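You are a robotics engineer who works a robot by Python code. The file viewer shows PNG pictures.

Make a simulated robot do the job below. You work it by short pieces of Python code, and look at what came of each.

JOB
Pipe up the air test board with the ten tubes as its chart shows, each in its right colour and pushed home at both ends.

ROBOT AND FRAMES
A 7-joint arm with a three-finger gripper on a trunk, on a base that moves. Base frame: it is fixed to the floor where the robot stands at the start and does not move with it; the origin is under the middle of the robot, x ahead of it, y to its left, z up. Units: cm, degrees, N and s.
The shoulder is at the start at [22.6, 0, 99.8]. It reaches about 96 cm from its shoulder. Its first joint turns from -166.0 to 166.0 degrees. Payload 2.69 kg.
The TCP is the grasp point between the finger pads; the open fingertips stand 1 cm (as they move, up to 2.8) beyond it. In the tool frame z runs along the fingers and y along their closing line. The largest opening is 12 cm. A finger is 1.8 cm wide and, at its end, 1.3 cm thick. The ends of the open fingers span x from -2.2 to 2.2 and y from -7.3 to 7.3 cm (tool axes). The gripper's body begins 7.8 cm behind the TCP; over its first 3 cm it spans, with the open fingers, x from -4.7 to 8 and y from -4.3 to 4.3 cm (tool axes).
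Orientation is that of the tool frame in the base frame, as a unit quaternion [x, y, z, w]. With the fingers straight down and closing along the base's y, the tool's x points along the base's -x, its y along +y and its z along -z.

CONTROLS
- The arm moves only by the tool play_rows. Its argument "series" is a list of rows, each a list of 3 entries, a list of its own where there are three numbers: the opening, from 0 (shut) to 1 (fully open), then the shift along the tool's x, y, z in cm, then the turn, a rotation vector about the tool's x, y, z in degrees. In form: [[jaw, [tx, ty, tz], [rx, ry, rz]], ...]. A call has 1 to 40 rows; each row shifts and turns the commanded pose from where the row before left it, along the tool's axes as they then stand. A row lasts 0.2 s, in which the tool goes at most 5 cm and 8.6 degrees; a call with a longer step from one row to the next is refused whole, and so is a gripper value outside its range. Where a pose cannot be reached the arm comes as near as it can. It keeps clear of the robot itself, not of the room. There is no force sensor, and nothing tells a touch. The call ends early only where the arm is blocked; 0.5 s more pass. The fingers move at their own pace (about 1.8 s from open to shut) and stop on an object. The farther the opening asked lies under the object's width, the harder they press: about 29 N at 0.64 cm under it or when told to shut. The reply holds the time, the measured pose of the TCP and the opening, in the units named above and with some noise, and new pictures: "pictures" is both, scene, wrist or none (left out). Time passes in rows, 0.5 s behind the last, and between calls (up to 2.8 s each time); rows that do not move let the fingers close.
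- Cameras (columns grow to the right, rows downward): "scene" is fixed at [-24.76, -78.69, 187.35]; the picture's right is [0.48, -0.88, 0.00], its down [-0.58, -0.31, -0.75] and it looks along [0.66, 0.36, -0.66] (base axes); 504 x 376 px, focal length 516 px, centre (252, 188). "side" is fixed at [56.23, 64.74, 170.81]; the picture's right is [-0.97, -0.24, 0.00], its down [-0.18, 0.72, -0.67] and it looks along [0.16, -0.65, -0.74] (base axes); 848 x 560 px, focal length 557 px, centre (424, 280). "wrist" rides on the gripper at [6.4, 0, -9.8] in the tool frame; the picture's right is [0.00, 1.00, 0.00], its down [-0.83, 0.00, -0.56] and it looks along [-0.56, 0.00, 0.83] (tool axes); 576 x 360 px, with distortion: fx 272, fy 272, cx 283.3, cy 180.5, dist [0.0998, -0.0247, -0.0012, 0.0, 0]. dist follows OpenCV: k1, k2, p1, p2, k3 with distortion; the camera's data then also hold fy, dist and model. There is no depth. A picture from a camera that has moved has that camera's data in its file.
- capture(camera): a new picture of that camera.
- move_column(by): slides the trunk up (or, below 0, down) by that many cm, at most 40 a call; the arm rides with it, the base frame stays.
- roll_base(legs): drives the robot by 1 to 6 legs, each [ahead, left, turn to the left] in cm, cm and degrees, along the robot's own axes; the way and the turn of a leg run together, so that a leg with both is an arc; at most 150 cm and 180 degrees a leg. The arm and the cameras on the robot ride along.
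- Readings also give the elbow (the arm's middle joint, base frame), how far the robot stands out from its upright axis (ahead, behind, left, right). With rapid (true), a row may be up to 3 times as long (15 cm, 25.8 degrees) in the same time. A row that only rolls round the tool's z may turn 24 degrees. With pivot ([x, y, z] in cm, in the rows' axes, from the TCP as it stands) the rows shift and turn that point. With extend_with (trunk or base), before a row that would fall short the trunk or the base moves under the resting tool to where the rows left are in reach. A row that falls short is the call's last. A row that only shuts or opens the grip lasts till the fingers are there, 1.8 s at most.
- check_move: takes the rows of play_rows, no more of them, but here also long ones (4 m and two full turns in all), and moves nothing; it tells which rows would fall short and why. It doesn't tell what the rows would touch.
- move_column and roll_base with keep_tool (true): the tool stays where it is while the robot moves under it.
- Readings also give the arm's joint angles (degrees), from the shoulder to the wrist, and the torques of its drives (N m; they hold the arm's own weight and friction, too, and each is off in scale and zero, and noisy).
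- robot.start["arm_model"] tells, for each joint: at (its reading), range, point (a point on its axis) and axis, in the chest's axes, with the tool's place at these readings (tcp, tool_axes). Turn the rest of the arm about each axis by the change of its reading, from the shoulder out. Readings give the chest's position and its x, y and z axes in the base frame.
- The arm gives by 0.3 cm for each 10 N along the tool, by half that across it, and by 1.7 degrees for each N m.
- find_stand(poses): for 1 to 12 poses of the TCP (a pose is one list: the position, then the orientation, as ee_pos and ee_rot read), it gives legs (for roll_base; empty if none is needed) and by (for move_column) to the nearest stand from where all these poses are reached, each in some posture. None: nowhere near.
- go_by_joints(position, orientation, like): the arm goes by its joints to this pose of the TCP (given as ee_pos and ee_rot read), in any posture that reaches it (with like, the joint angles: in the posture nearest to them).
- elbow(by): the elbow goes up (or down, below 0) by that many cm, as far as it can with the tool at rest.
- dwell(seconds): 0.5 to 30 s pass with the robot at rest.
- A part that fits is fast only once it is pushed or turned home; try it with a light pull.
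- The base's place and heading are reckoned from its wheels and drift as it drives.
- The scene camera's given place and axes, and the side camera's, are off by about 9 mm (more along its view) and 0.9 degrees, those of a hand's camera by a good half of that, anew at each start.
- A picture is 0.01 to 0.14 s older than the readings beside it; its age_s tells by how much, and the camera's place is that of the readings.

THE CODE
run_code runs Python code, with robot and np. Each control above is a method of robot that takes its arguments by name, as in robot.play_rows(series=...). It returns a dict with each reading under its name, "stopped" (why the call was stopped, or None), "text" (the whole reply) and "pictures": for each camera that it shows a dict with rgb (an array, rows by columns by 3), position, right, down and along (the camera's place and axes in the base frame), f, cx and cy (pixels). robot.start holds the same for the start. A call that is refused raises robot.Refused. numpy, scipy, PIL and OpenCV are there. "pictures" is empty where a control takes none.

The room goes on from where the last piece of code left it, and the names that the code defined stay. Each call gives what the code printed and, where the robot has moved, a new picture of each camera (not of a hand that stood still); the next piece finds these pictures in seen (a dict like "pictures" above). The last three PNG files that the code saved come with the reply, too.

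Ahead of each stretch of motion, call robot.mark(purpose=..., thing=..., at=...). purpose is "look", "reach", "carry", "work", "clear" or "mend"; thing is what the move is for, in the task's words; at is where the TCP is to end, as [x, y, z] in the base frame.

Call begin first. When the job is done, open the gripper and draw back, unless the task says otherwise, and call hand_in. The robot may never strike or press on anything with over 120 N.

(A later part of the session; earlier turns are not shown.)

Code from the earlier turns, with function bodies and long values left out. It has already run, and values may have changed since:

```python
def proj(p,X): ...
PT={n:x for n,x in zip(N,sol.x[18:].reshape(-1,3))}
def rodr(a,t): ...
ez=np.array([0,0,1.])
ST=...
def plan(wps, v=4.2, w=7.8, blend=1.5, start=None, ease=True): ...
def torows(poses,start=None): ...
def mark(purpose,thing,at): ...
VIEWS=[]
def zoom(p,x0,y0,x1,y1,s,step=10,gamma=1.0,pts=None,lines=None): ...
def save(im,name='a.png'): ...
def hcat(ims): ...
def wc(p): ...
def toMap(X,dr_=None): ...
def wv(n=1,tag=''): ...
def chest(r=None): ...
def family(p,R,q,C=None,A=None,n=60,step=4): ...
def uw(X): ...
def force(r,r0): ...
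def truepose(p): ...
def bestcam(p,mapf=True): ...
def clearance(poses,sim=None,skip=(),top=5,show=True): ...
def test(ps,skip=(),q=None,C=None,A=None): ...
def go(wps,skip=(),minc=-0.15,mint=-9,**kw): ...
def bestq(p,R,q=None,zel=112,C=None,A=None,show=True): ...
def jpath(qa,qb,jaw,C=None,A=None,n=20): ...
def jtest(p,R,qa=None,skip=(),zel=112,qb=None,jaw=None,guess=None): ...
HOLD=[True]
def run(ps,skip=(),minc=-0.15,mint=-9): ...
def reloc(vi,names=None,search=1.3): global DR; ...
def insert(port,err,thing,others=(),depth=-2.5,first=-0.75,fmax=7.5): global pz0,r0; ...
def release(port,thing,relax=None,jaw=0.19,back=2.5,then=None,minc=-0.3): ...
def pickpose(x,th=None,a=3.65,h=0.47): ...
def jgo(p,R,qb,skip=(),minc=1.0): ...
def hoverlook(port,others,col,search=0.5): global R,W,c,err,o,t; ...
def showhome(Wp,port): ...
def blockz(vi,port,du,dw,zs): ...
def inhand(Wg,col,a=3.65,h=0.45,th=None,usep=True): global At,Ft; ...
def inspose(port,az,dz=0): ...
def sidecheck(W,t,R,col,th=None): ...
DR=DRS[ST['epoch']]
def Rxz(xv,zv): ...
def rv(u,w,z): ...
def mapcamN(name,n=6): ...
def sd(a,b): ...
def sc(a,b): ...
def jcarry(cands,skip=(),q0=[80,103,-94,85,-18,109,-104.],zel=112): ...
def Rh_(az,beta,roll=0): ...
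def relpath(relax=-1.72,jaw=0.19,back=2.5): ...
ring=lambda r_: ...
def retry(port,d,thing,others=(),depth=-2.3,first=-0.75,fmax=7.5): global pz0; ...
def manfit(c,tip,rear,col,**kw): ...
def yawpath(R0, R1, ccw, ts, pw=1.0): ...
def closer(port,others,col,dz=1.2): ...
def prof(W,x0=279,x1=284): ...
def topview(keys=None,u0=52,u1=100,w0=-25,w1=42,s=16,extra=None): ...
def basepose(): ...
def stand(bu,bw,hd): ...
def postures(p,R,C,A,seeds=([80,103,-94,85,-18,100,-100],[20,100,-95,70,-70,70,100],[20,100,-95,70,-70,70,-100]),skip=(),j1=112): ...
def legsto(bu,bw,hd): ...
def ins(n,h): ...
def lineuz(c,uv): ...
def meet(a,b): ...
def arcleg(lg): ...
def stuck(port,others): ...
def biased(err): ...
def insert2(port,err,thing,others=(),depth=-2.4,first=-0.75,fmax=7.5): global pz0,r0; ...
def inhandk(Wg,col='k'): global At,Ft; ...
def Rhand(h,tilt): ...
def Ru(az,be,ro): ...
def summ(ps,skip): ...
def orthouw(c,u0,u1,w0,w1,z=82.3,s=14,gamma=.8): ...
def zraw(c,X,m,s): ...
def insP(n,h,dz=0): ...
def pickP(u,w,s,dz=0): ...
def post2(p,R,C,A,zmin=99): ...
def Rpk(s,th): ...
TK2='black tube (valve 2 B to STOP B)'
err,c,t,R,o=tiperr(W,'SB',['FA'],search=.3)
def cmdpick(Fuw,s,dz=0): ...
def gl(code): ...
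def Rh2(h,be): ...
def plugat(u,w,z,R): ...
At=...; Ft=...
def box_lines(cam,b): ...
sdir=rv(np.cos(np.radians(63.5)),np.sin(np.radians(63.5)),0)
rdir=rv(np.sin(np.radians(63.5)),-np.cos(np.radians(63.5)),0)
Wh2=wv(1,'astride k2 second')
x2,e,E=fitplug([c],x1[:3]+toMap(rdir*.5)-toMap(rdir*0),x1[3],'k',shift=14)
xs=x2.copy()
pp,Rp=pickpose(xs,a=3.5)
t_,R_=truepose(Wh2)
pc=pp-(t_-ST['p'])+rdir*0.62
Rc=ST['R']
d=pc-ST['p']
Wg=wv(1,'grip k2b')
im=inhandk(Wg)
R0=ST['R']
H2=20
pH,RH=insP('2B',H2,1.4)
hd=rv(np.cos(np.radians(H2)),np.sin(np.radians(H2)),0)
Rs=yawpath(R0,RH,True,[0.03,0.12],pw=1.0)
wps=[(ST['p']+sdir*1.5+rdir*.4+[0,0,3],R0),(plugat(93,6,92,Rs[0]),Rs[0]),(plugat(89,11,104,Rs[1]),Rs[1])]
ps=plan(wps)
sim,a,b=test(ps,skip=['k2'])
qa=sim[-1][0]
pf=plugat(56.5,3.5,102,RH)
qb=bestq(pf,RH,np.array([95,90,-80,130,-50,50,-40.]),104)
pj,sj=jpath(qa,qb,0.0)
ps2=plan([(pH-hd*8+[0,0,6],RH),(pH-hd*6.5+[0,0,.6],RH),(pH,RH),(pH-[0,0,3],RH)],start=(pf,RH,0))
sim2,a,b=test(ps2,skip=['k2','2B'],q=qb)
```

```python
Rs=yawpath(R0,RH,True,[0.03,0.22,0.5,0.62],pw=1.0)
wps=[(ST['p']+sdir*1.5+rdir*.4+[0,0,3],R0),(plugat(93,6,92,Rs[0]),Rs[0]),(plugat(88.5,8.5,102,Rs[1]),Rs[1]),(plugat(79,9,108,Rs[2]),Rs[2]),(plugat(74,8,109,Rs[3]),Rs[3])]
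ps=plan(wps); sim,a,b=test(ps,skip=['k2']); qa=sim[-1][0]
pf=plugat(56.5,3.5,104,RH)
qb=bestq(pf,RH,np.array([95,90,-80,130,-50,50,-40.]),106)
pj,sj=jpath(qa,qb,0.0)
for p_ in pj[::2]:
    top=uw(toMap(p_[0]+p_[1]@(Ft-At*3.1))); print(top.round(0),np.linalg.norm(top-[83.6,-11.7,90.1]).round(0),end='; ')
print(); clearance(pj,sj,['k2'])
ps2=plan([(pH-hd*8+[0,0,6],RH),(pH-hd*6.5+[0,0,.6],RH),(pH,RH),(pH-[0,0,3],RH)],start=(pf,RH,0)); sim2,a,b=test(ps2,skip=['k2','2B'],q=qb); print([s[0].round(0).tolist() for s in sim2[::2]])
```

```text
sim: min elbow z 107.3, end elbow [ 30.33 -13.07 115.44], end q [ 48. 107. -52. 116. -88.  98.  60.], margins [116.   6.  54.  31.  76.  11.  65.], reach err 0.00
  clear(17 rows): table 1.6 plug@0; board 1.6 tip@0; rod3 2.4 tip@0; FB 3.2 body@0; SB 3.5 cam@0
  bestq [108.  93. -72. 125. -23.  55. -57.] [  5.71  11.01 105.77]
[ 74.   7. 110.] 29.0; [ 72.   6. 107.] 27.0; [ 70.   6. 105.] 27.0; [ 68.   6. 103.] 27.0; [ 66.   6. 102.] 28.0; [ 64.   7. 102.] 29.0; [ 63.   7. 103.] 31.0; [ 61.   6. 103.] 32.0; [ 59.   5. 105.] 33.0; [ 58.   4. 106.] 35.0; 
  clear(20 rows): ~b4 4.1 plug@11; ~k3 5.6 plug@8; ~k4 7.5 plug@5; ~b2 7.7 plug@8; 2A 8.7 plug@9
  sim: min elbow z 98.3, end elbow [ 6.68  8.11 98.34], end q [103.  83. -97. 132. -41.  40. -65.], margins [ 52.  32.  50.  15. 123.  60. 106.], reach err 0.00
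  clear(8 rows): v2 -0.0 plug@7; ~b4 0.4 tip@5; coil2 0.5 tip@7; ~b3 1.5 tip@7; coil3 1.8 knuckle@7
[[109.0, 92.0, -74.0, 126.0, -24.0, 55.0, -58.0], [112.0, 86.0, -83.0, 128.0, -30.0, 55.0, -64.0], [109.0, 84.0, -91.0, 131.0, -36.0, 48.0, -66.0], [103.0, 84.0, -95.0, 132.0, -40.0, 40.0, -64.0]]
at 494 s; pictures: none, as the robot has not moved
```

```python
mark('carry',TK2,pH)
r=run(ps,skip=['k2']); print(r['opening'])
Wg2=wv(1,'k2 aloft'); im=inhandk(Wg2); print(Ft)
Dm=mapcamN('side',3); Sm=mapcamN('scene',3)
save(hcat([im,zoom(Dm,350,90,560,300,4,gamma=.8),zoom(Sm,170,80,370,260,4,gamma=.8)]),'a.png')
```

```text
sim: min elbow z 107.3, end elbow [ 30.33 -13.07 115.44], end q [ 48. 107. -52. 116. -88.  98.  60.], margins [116.   6.  54.  31.  76.  11.  65.], reach err 0.00
  clear(17 rows): table 1.6 plug@0; board 1.6 tip@0; rod3 2.4 tip@0; FB 3.2 body@0; SB 3.5 cam@0
t 497.7 pos [ 70.46 -16.98 112.56] err [ 0.06  0.13 -0.1 ] rot err [-0.19  0.13 -0.23] open 1.3 stopped None
  q [49.7, 109.4, -52.8, 116.2, -86.8, 95.4, 59.8] elbow [29.16, -12.34, 116.53] chest z 102.57
1.3
  view 139 k2 aloft cam-cmd [-0.14  0.1  -0.11] [-0.19  0.31 -0.21]
  in hand [-1.34  0.1   3.56] 1.06 pitch free [-1.39  0.11  3.58] [ 2.79 -2.27] 1.09
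  Ft [-1.31  0.02  3.59]
[-1.31  0.02  3.59]
at 498 s; pictures: scene, wrist, side
```

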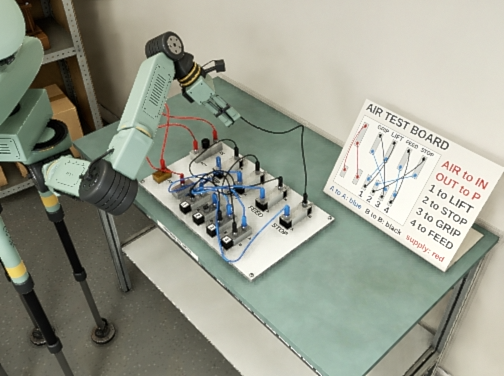

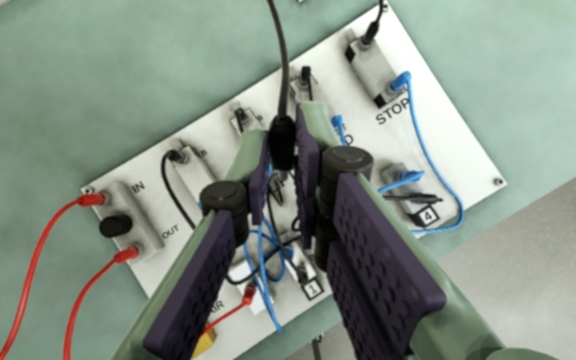

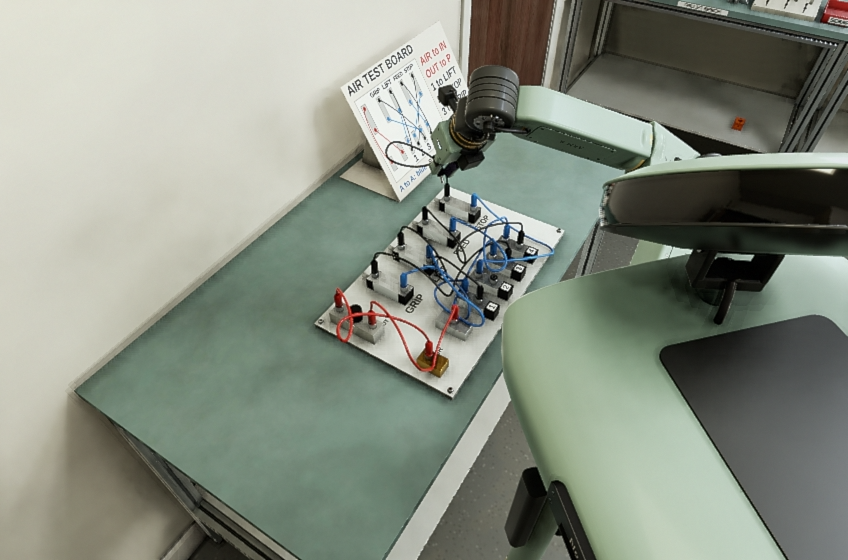

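```python
qb,b=jtest(pf,RH,qb=bestq(pf,RH,qb,106),skip=['k2'])
mark('carry',TK2,pH)
r=jgo(pf,RH,qb,skip=['k2'],minc=2)
r=go([(pH-hd*7.5+[0,0,6],RH),(pH-hd*6.2+[0,0,1.0],RH)],skip=['k2'],v=3.2)
W6=wv(1,'before 2B'); reloc(len(VIEWS)-1,['2B'],search=1.3)
c=bestcam(W6)
Dm=mapcamN('side',4); Sm=mapcamN('scene',4)
save(zoom(W6,150,0,420,260,4,gamma=.7,pts=proj(c,[PT[n] for n in ['2A','2B']])),'a.png')
save(hcat([zoom(Dm,400,160,600,330,4.5,gamma=.8),zoom(Sm,160,130,330,290,5,gamma=.8)]),'b.png')
```

```text
bestq [108.  95. -73. 125. -21.  55. -59.] [  5.79  11.29 106.48]
  joint path uwz [[70.0, 5.0, 110.0], [67.0, 4.0, 106.0], [63.0, 4.0, 104.0], [61.0, 4.0, 103.0], [58.0, 4.0, 104.0], [55.0, 3.0, 105.0], [53.0, 1.0, 106.0]]
  sim: min elbow z 106.5, end elbow [  5.79  11.29 106.48], end q [108.  95. -73. 125. -21.  55. -59.], margins [ 56.  15.  74.  22.  80.  22. 113.], reach err 0.00
  clear(20 rows): ~b4 4.0 plug@11; ~k3 5.5 plug@7; ~k4 7.4 plug@5; ~b2 7.7 plug@8; 2A 8.6 plug@9
t 501.1 pos [ 50.05 -16.19 106.44] err [-0.08 -0.05  0.01] rot err [0.03 0.04 0.23] open 1.3 stopped None
  q [107.3, 93.7, -71.0, 124.5, -22.0, 55.6, -56.7] elbow [6.03, 10.67, 104.91] chest z 101.88
  sim: min elbow z 98.6, end elbow [ 5.39 12.67 98.6 ], end q [111.  85. -88. 129. -33.  51. -66.], margins [ 53.  31.  59.  18. 131.  60. 106.], reach err 0.00
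  clear(6 rows): ~b4 2.5 plug@5; coil2 3.6 plug@5; v2 4.1 plug@5; coil3 4.5 plug@5; v3 4.8 plug@5
t 502.9 pos [ 49.87 -15.5   93.34] err [-0.03  0.13 -0.03] rot err [0.03 0.04 0.23] open 1.3 stopped None
  q [110.7, 82.6, -89.6, 129.2, -35.8, 52.0, -66.3] elbow [5.34, 12.77, 98.8] chest z 103.24
  view 140 before 2B cam-cmd [-0.15 -0.05 -0.22] [-0.02 -0.06  0.32]
  rings []
no rings
at 503 s; pictures: scene, wrist, side, a.png, b.png
```

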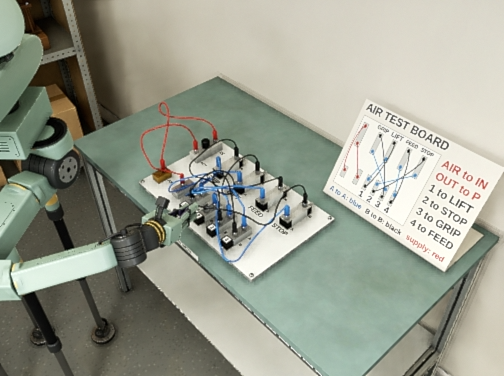

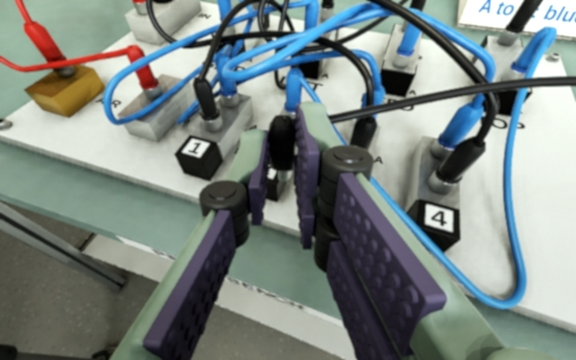

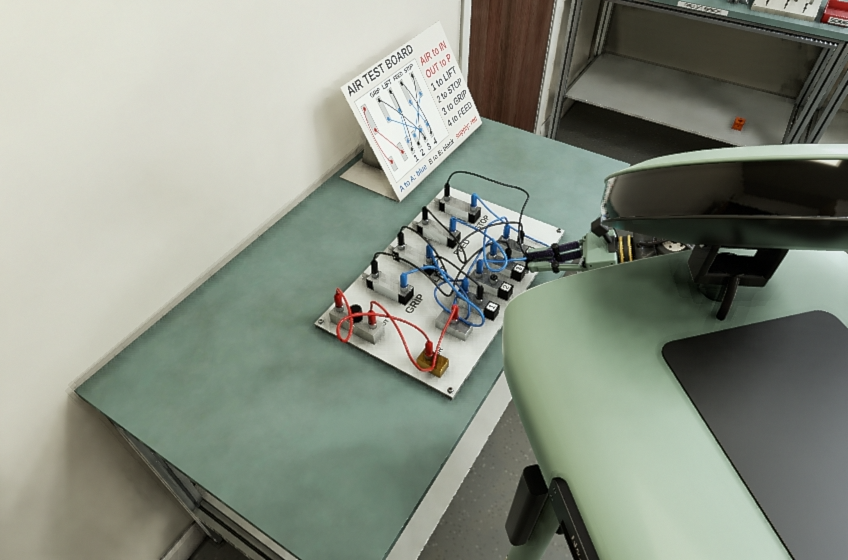

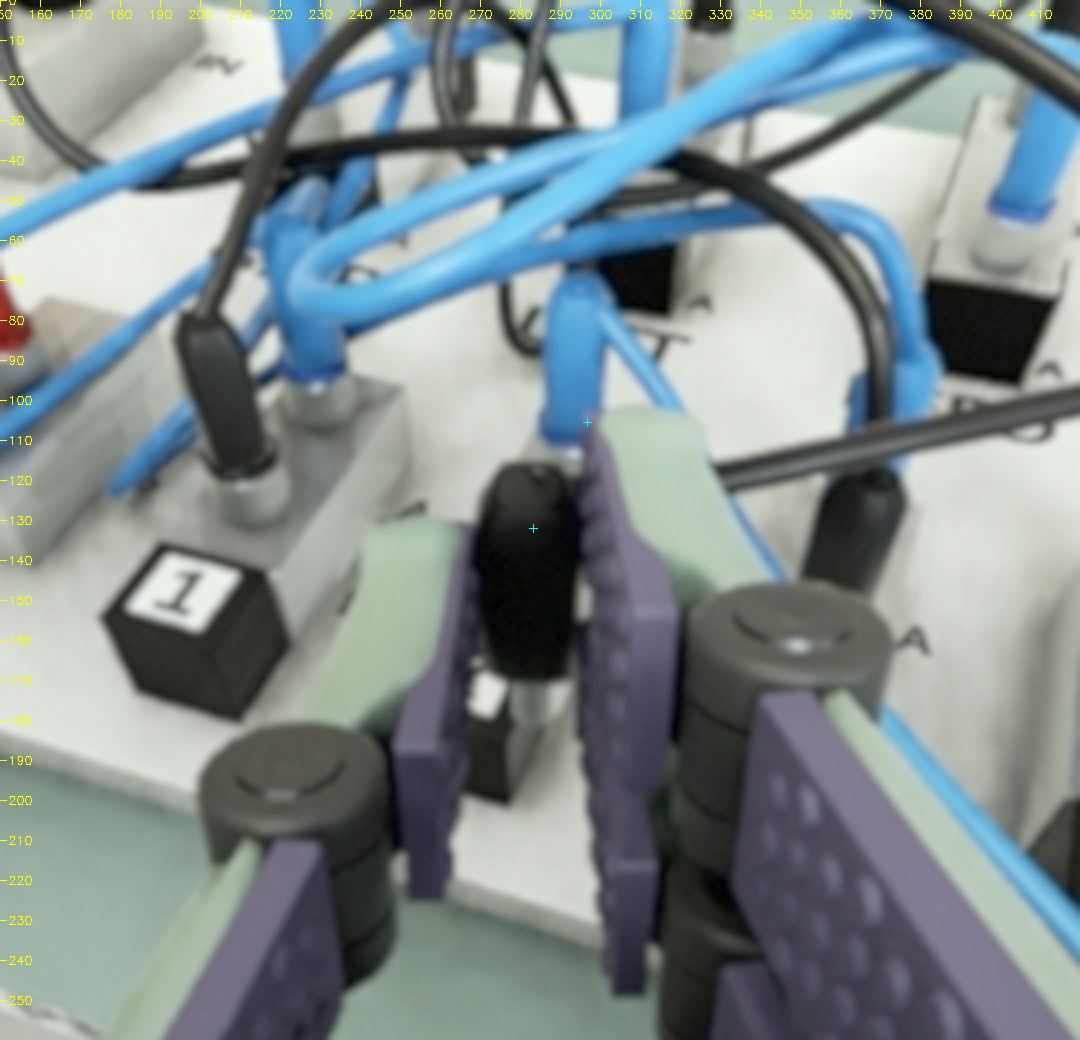

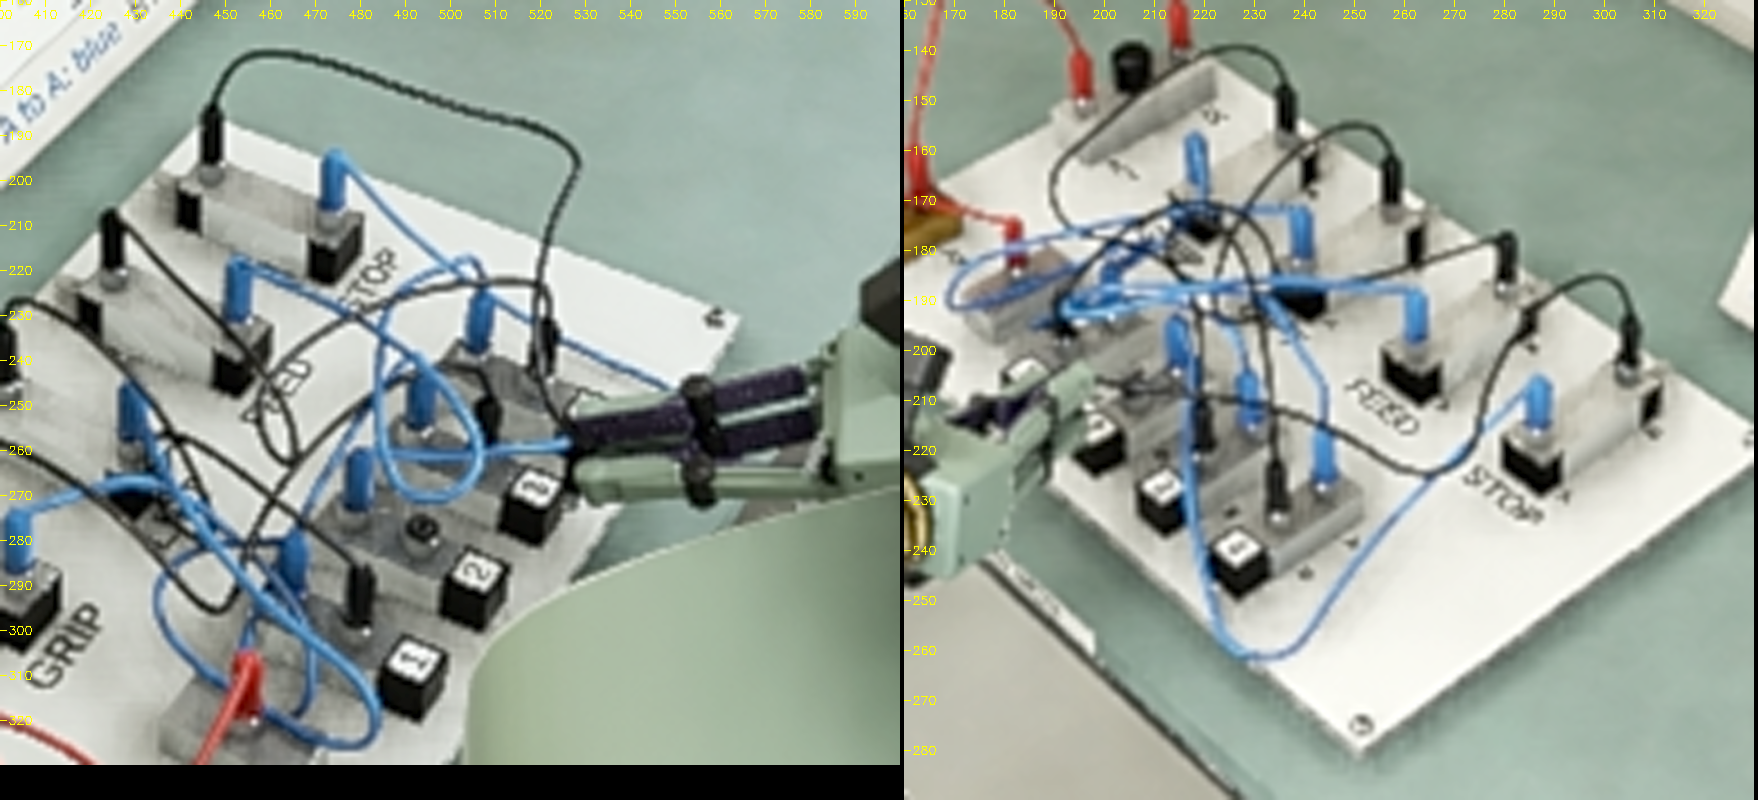

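```python
t_,R_=truepose(W6); off=t_-ST['p']; pH,RH=insP('2B',H2,1.4); pH=pH-off+rv(-.25,.2,0); rb=ST['last']
mark('carry',TK2,pH)
r=go([(pH-hd*3+[0,0,.1],RH),(pH,RH)],v=1.7,skip=['2B','k2'])
print('F',force(r,rb))
hoverlook('2B',[],'k',search=.8)
Dm=mapcamN('side',4); Sm=mapcamN('scene',4)
save(hcat([zoom(Dm,400,160,600,330,4.5,gamma=.8),zoom(Sm,160,130,330,290,5,gamma=.8)]),'b.png')
```

```text
sim: min elbow z 98.7, end elbow [ 6.45  8.16 99.7 ], end q [103.  85. -92. 133. -40.  41. -61.], margins [ 54.  39.  55.  14. 124.  64. 106.], reach err 0.00
  clear(6 rows): ~b4 -0.2 tip@5; ~k3 2.1 tip@5; 2A 2.3 plug@5; coil2 2.5 plug@3; ~b3 2.6 tip@5
t 504.5 pos [ 56.04 -15.44  92.53] err [ 0.01 -0.03  0.01] rot err [ 0.1  -0.05 -0.27] open 1.3 stopped None
  q [103.2, 84.4, -92.2, 132.6, -40.4, 40.7, -60.8] elbow [6.48, 8.02, 99.3] chest z 103.23
F [ 2.25 -0.2  -1.67]
  view 141 over 2B cam-cmd [-0.13 -0.13 -0.06] [-0.03  0.07 -0.35]
  ring 2B [279.28 188.91] 0.058
  pnp [-0.04 -0.28 -0.03 -0.02  0.01 -0.01] 0.02 tip-port (u,w,z) [-0.17 -0.28  1.43] axis [-0. -0. -1.]
at 505 s; pictures: scene, wrist, side, a.png, b.png
```

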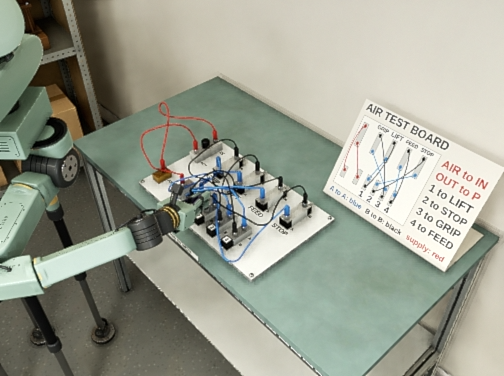

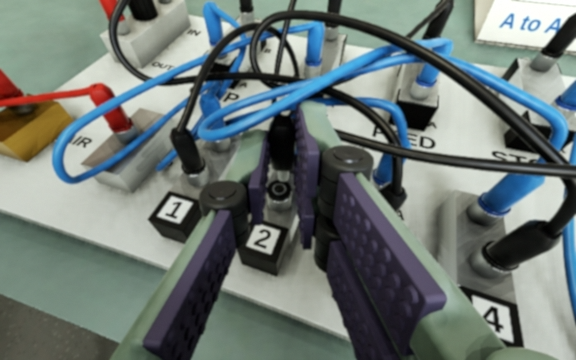

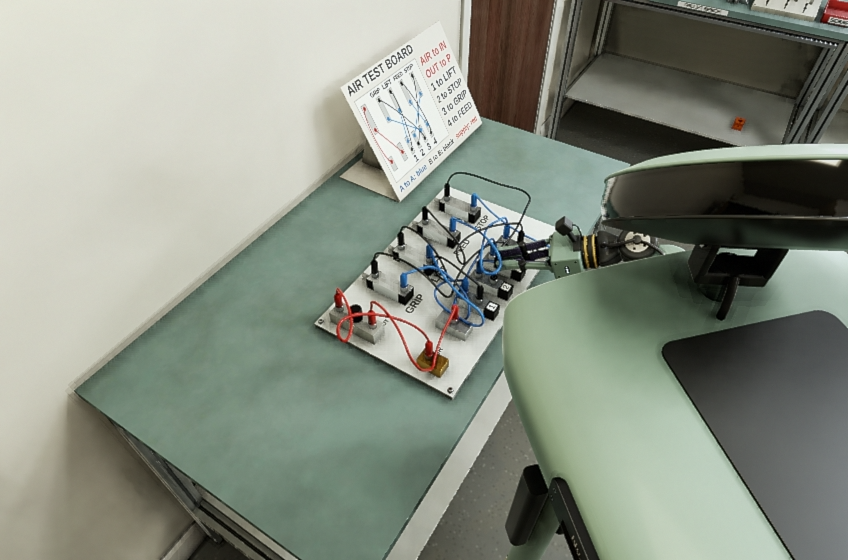

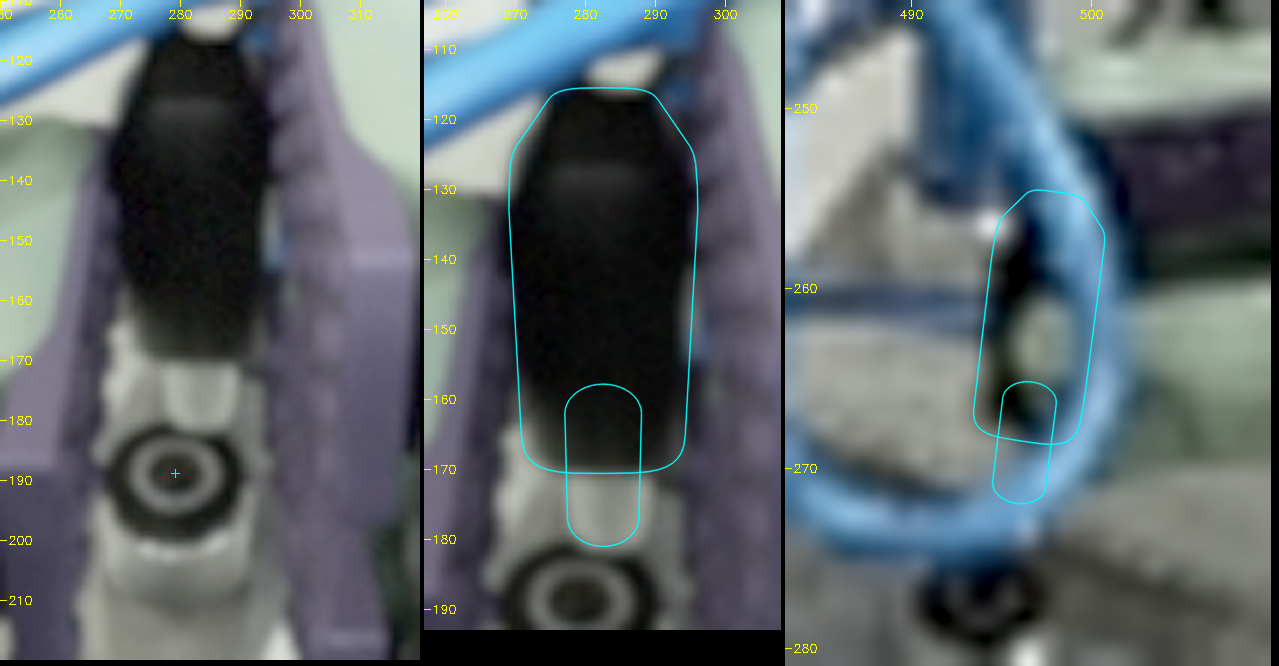

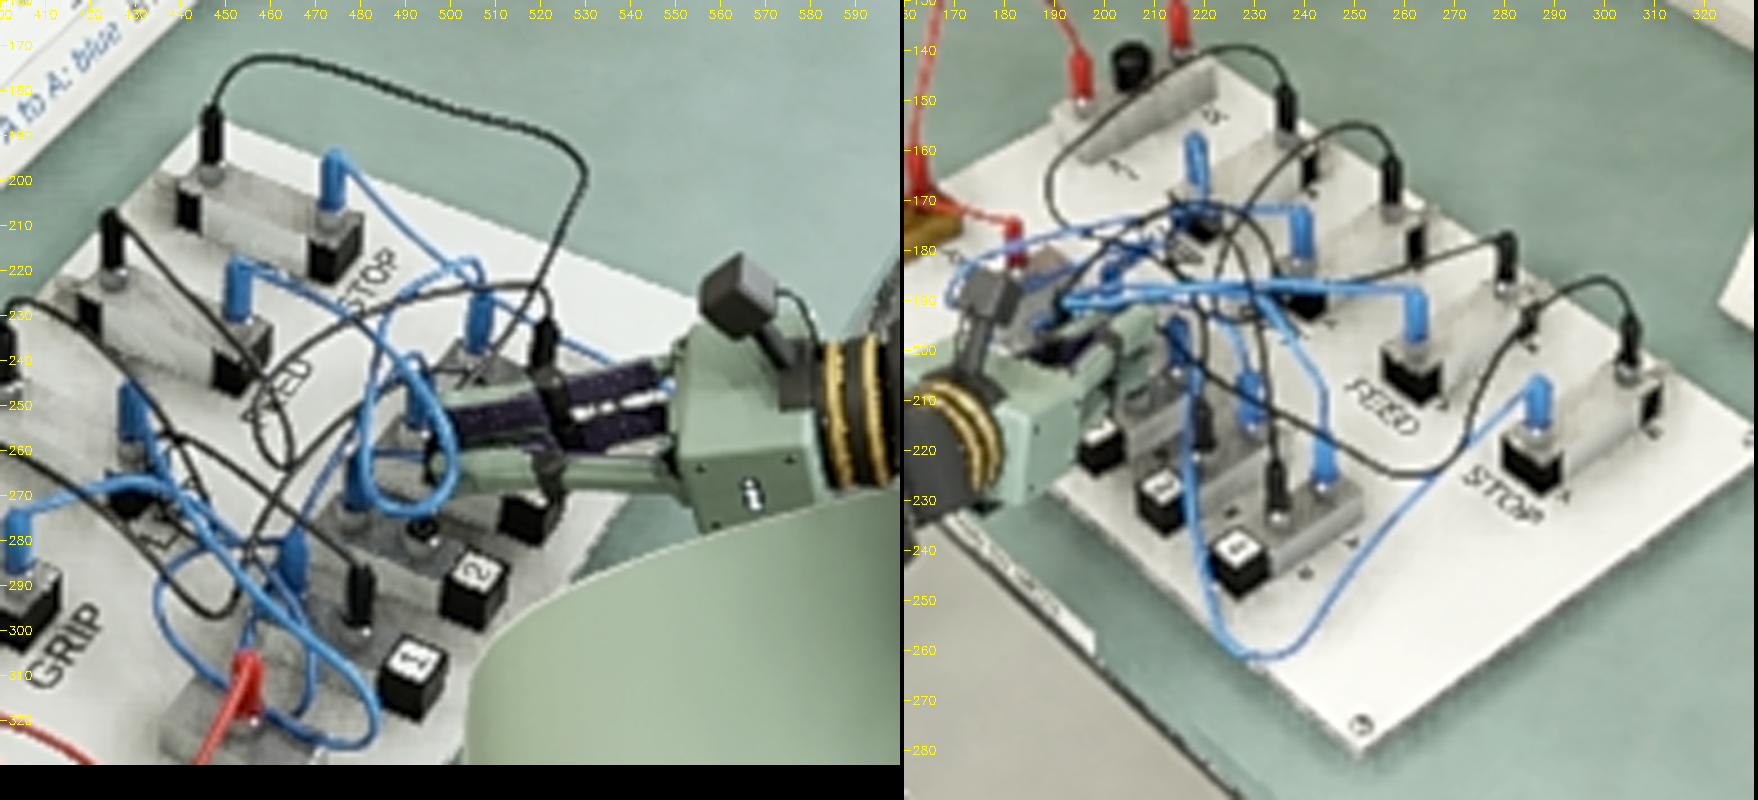

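```python
e2=err+0.04*(rodr(ez,np.radians(DR[2]))@ST['R'][:,1])
Wp=insert('2B',biased(e2),TK2,depth=-2.6); showhome(Wp,'2B')
```

```text
entered: F [ 0.87  0.84 -3.6 ] err [ 0.09 -0.    0.13] open 1.3
  pushed: F [  1.34   2.23 -26.54] err [-0.02  0.05  0.94] open 1.3
  view 142 home 2B cam-cmd [-0.29 -0.24  0.85] [-0.33 -1.76 -0.69]
at 507 s; pictures: scene, wrist, side, a.png
```

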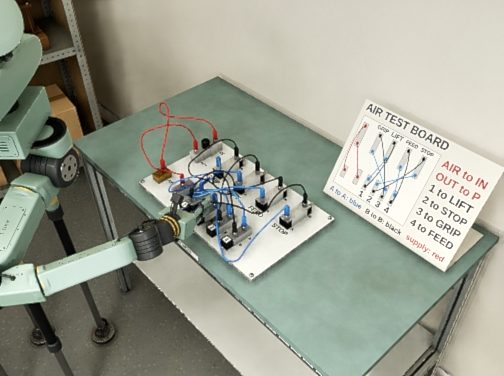

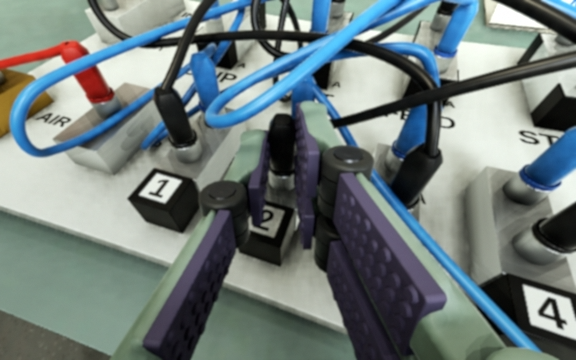

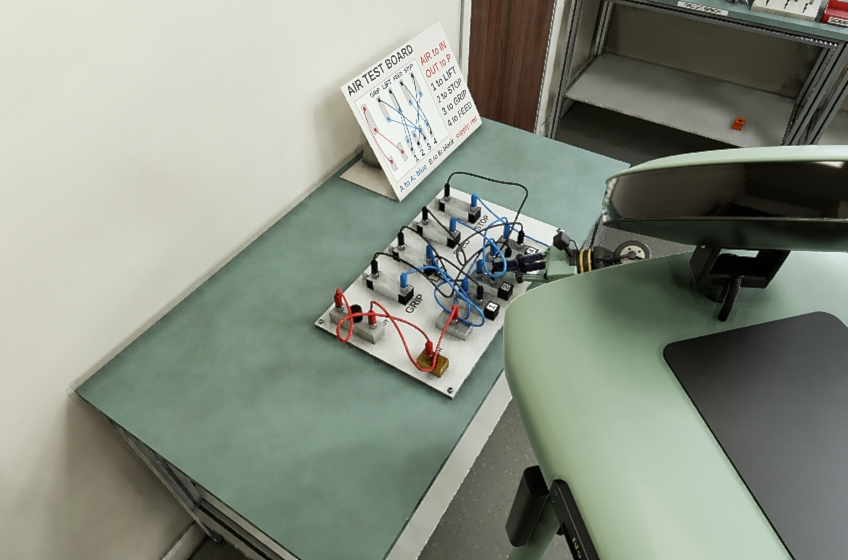

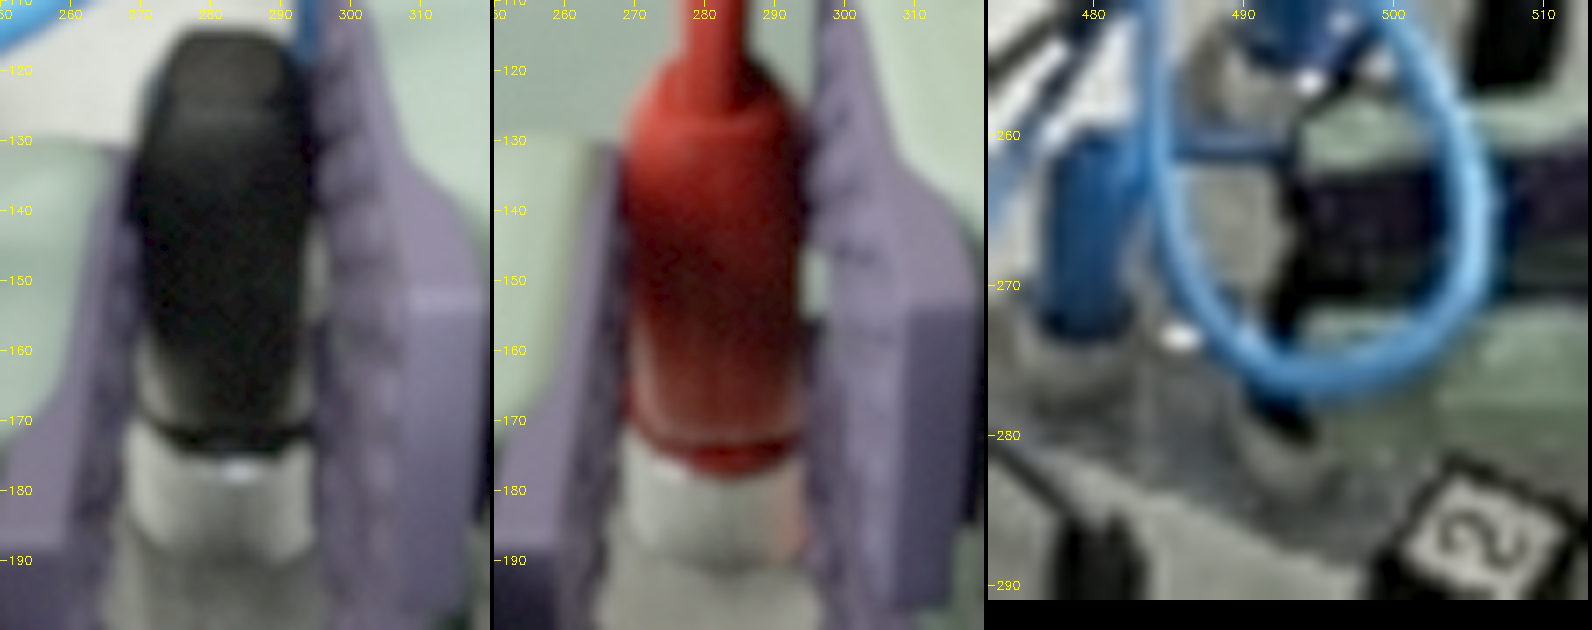

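```python
pre,w0,bk=relpath(relax=-1.7); pr=pre[0][0]; RH=ST['R']
Re=insP('2B',15,0)[1]
then=[(pr+bk*7+[0,0,2.2],RH,.19),(pr+bk*11+[0,0,5],RH,.45),(plugat(47.5,3,98,Re),Re,1.0)]
hold=HOLD[0]; HOLD[0]=False
ps=pre+plan([w0]+then,start=pre[-1],v=3.6,blend=1.0); sim,a,b=test(ps,skip=['2B','k2']); print([s[0].round(0).tolist() for s in sim[::2]])
print(robot.check_move(series=torows(ps))['text']); HOLD[0]=hold
```

```text
sim: min elbow z 97.7, end elbow [  4.72  20.87 101.1 ], end q [124.  85. -79. 129. -27.  62. -64.], margins [ 40.  39.  50.  15. 121.  53. 103.], reach err 0.00
  clear(10 rows): coil2 0.6 tip@1; v2 1.0 tip@1; ~b3 1.4 tip@1; 2A 1.8 tip@1; coil3 1.9 knuckle@1
[[103.0, 82.0, -97.0, 132.0, -43.0, 40.0, -64.0], [105.0, 82.0, -96.0, 132.0, -42.0, 42.0, -64.0], [112.0, 81.0, -92.0, 129.0, -37.0, 52.0, -68.0], [117.0, 83.0, -86.0, 127.0, -32.0, 60.0, -68.0], [123.0, 85.0, -80.0, 128.0, -28.0, 62.0, -65.0]]
every row is in reach
at 507 s; pictures: scene, wrist, side
```

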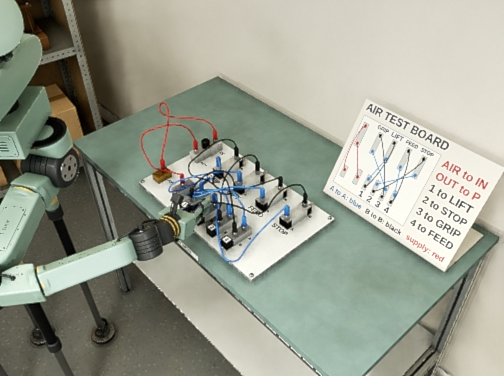

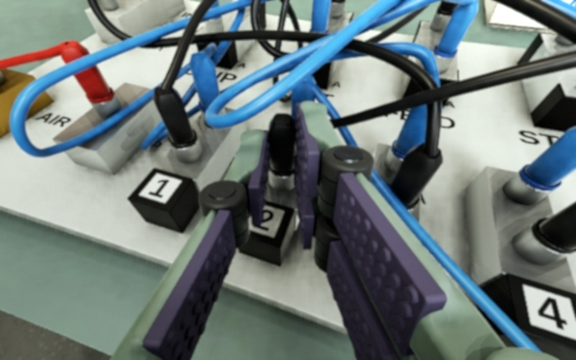

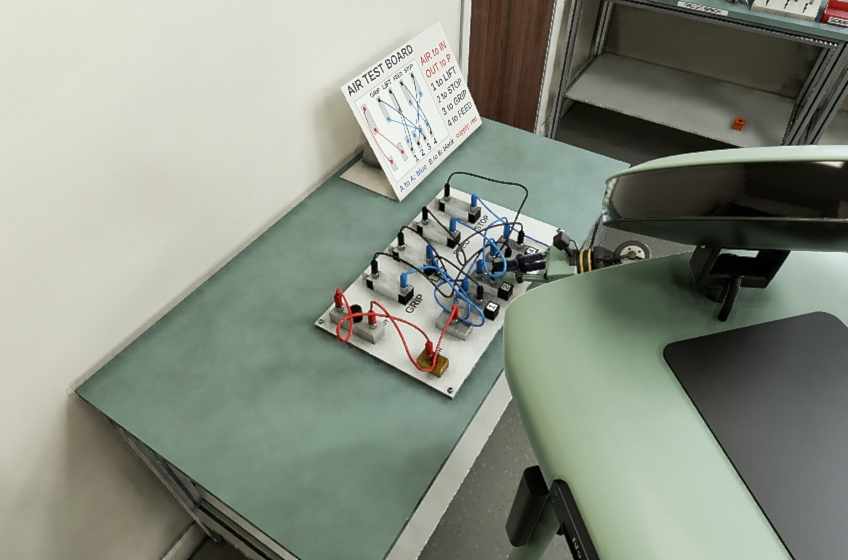

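```python
then=[(pr+bk*7+[0,0,2.2],RH,.19),(pr+bk*11+[0,0,5],RH,.45),(plugat(48,-1,99,RH),RH,1.0)]
r=release('2B',TK2,relax=-1.7,then=then)
Wf=wv(1,'final')
ims=[robot.capture(camera='wrist')['pictures']['wrist']['rgb'].astype(float) for i in range(6)]
Wf2=dict(Wf); Wf2['rgb']=np.mean(ims,0).astype(np.uint8)
Dm=mapcamN('side',8); Sm=mapcamN('scene',8)
save(zoom(Wf2,0,0,576,260,3.3,gamma=.8),'a.png')
save(zoom(Dm,305,160,575,405,6,gamma=.85),'b.png')
save(zoom(Sm,130,90,345,290,7,gamma=.85),'c.png')
```

```text
relax to -1.7
  sim: min elbow z 97.8, end elbow [  4.89  15.17 101.65], end q [115.  86. -78. 118. -25.  69. -67.], margins [ 48.  38.  50.  15. 121.  46. 103.], reach err 0.00
  clear(10 rows): coil2 0.6 tip@1; v2 1.0 tip@1; ~b3 1.4 tip@1; 2A 1.8 tip@1; coil3 1.9 knuckle@1
t 509.7 pos [ 40.59 -17.49 101.33] err [-0.01 -0.04 -0.13] rot err [-0.03  0.2  -0.09] open 11.95 stopped None
  q [114.5, 87.9, -77.5, 117.0, -23.5, 68.6, -67.5] elbow [4.96, 15.07, 101.78] chest z 102.2
  view 143 final cam-cmd [-0.38 -0.16 -0.02] [ 0.    0.07 -0.1 ]
at 510 s; pictures: scene, wrist, side, a.png, b.png, c.png
```

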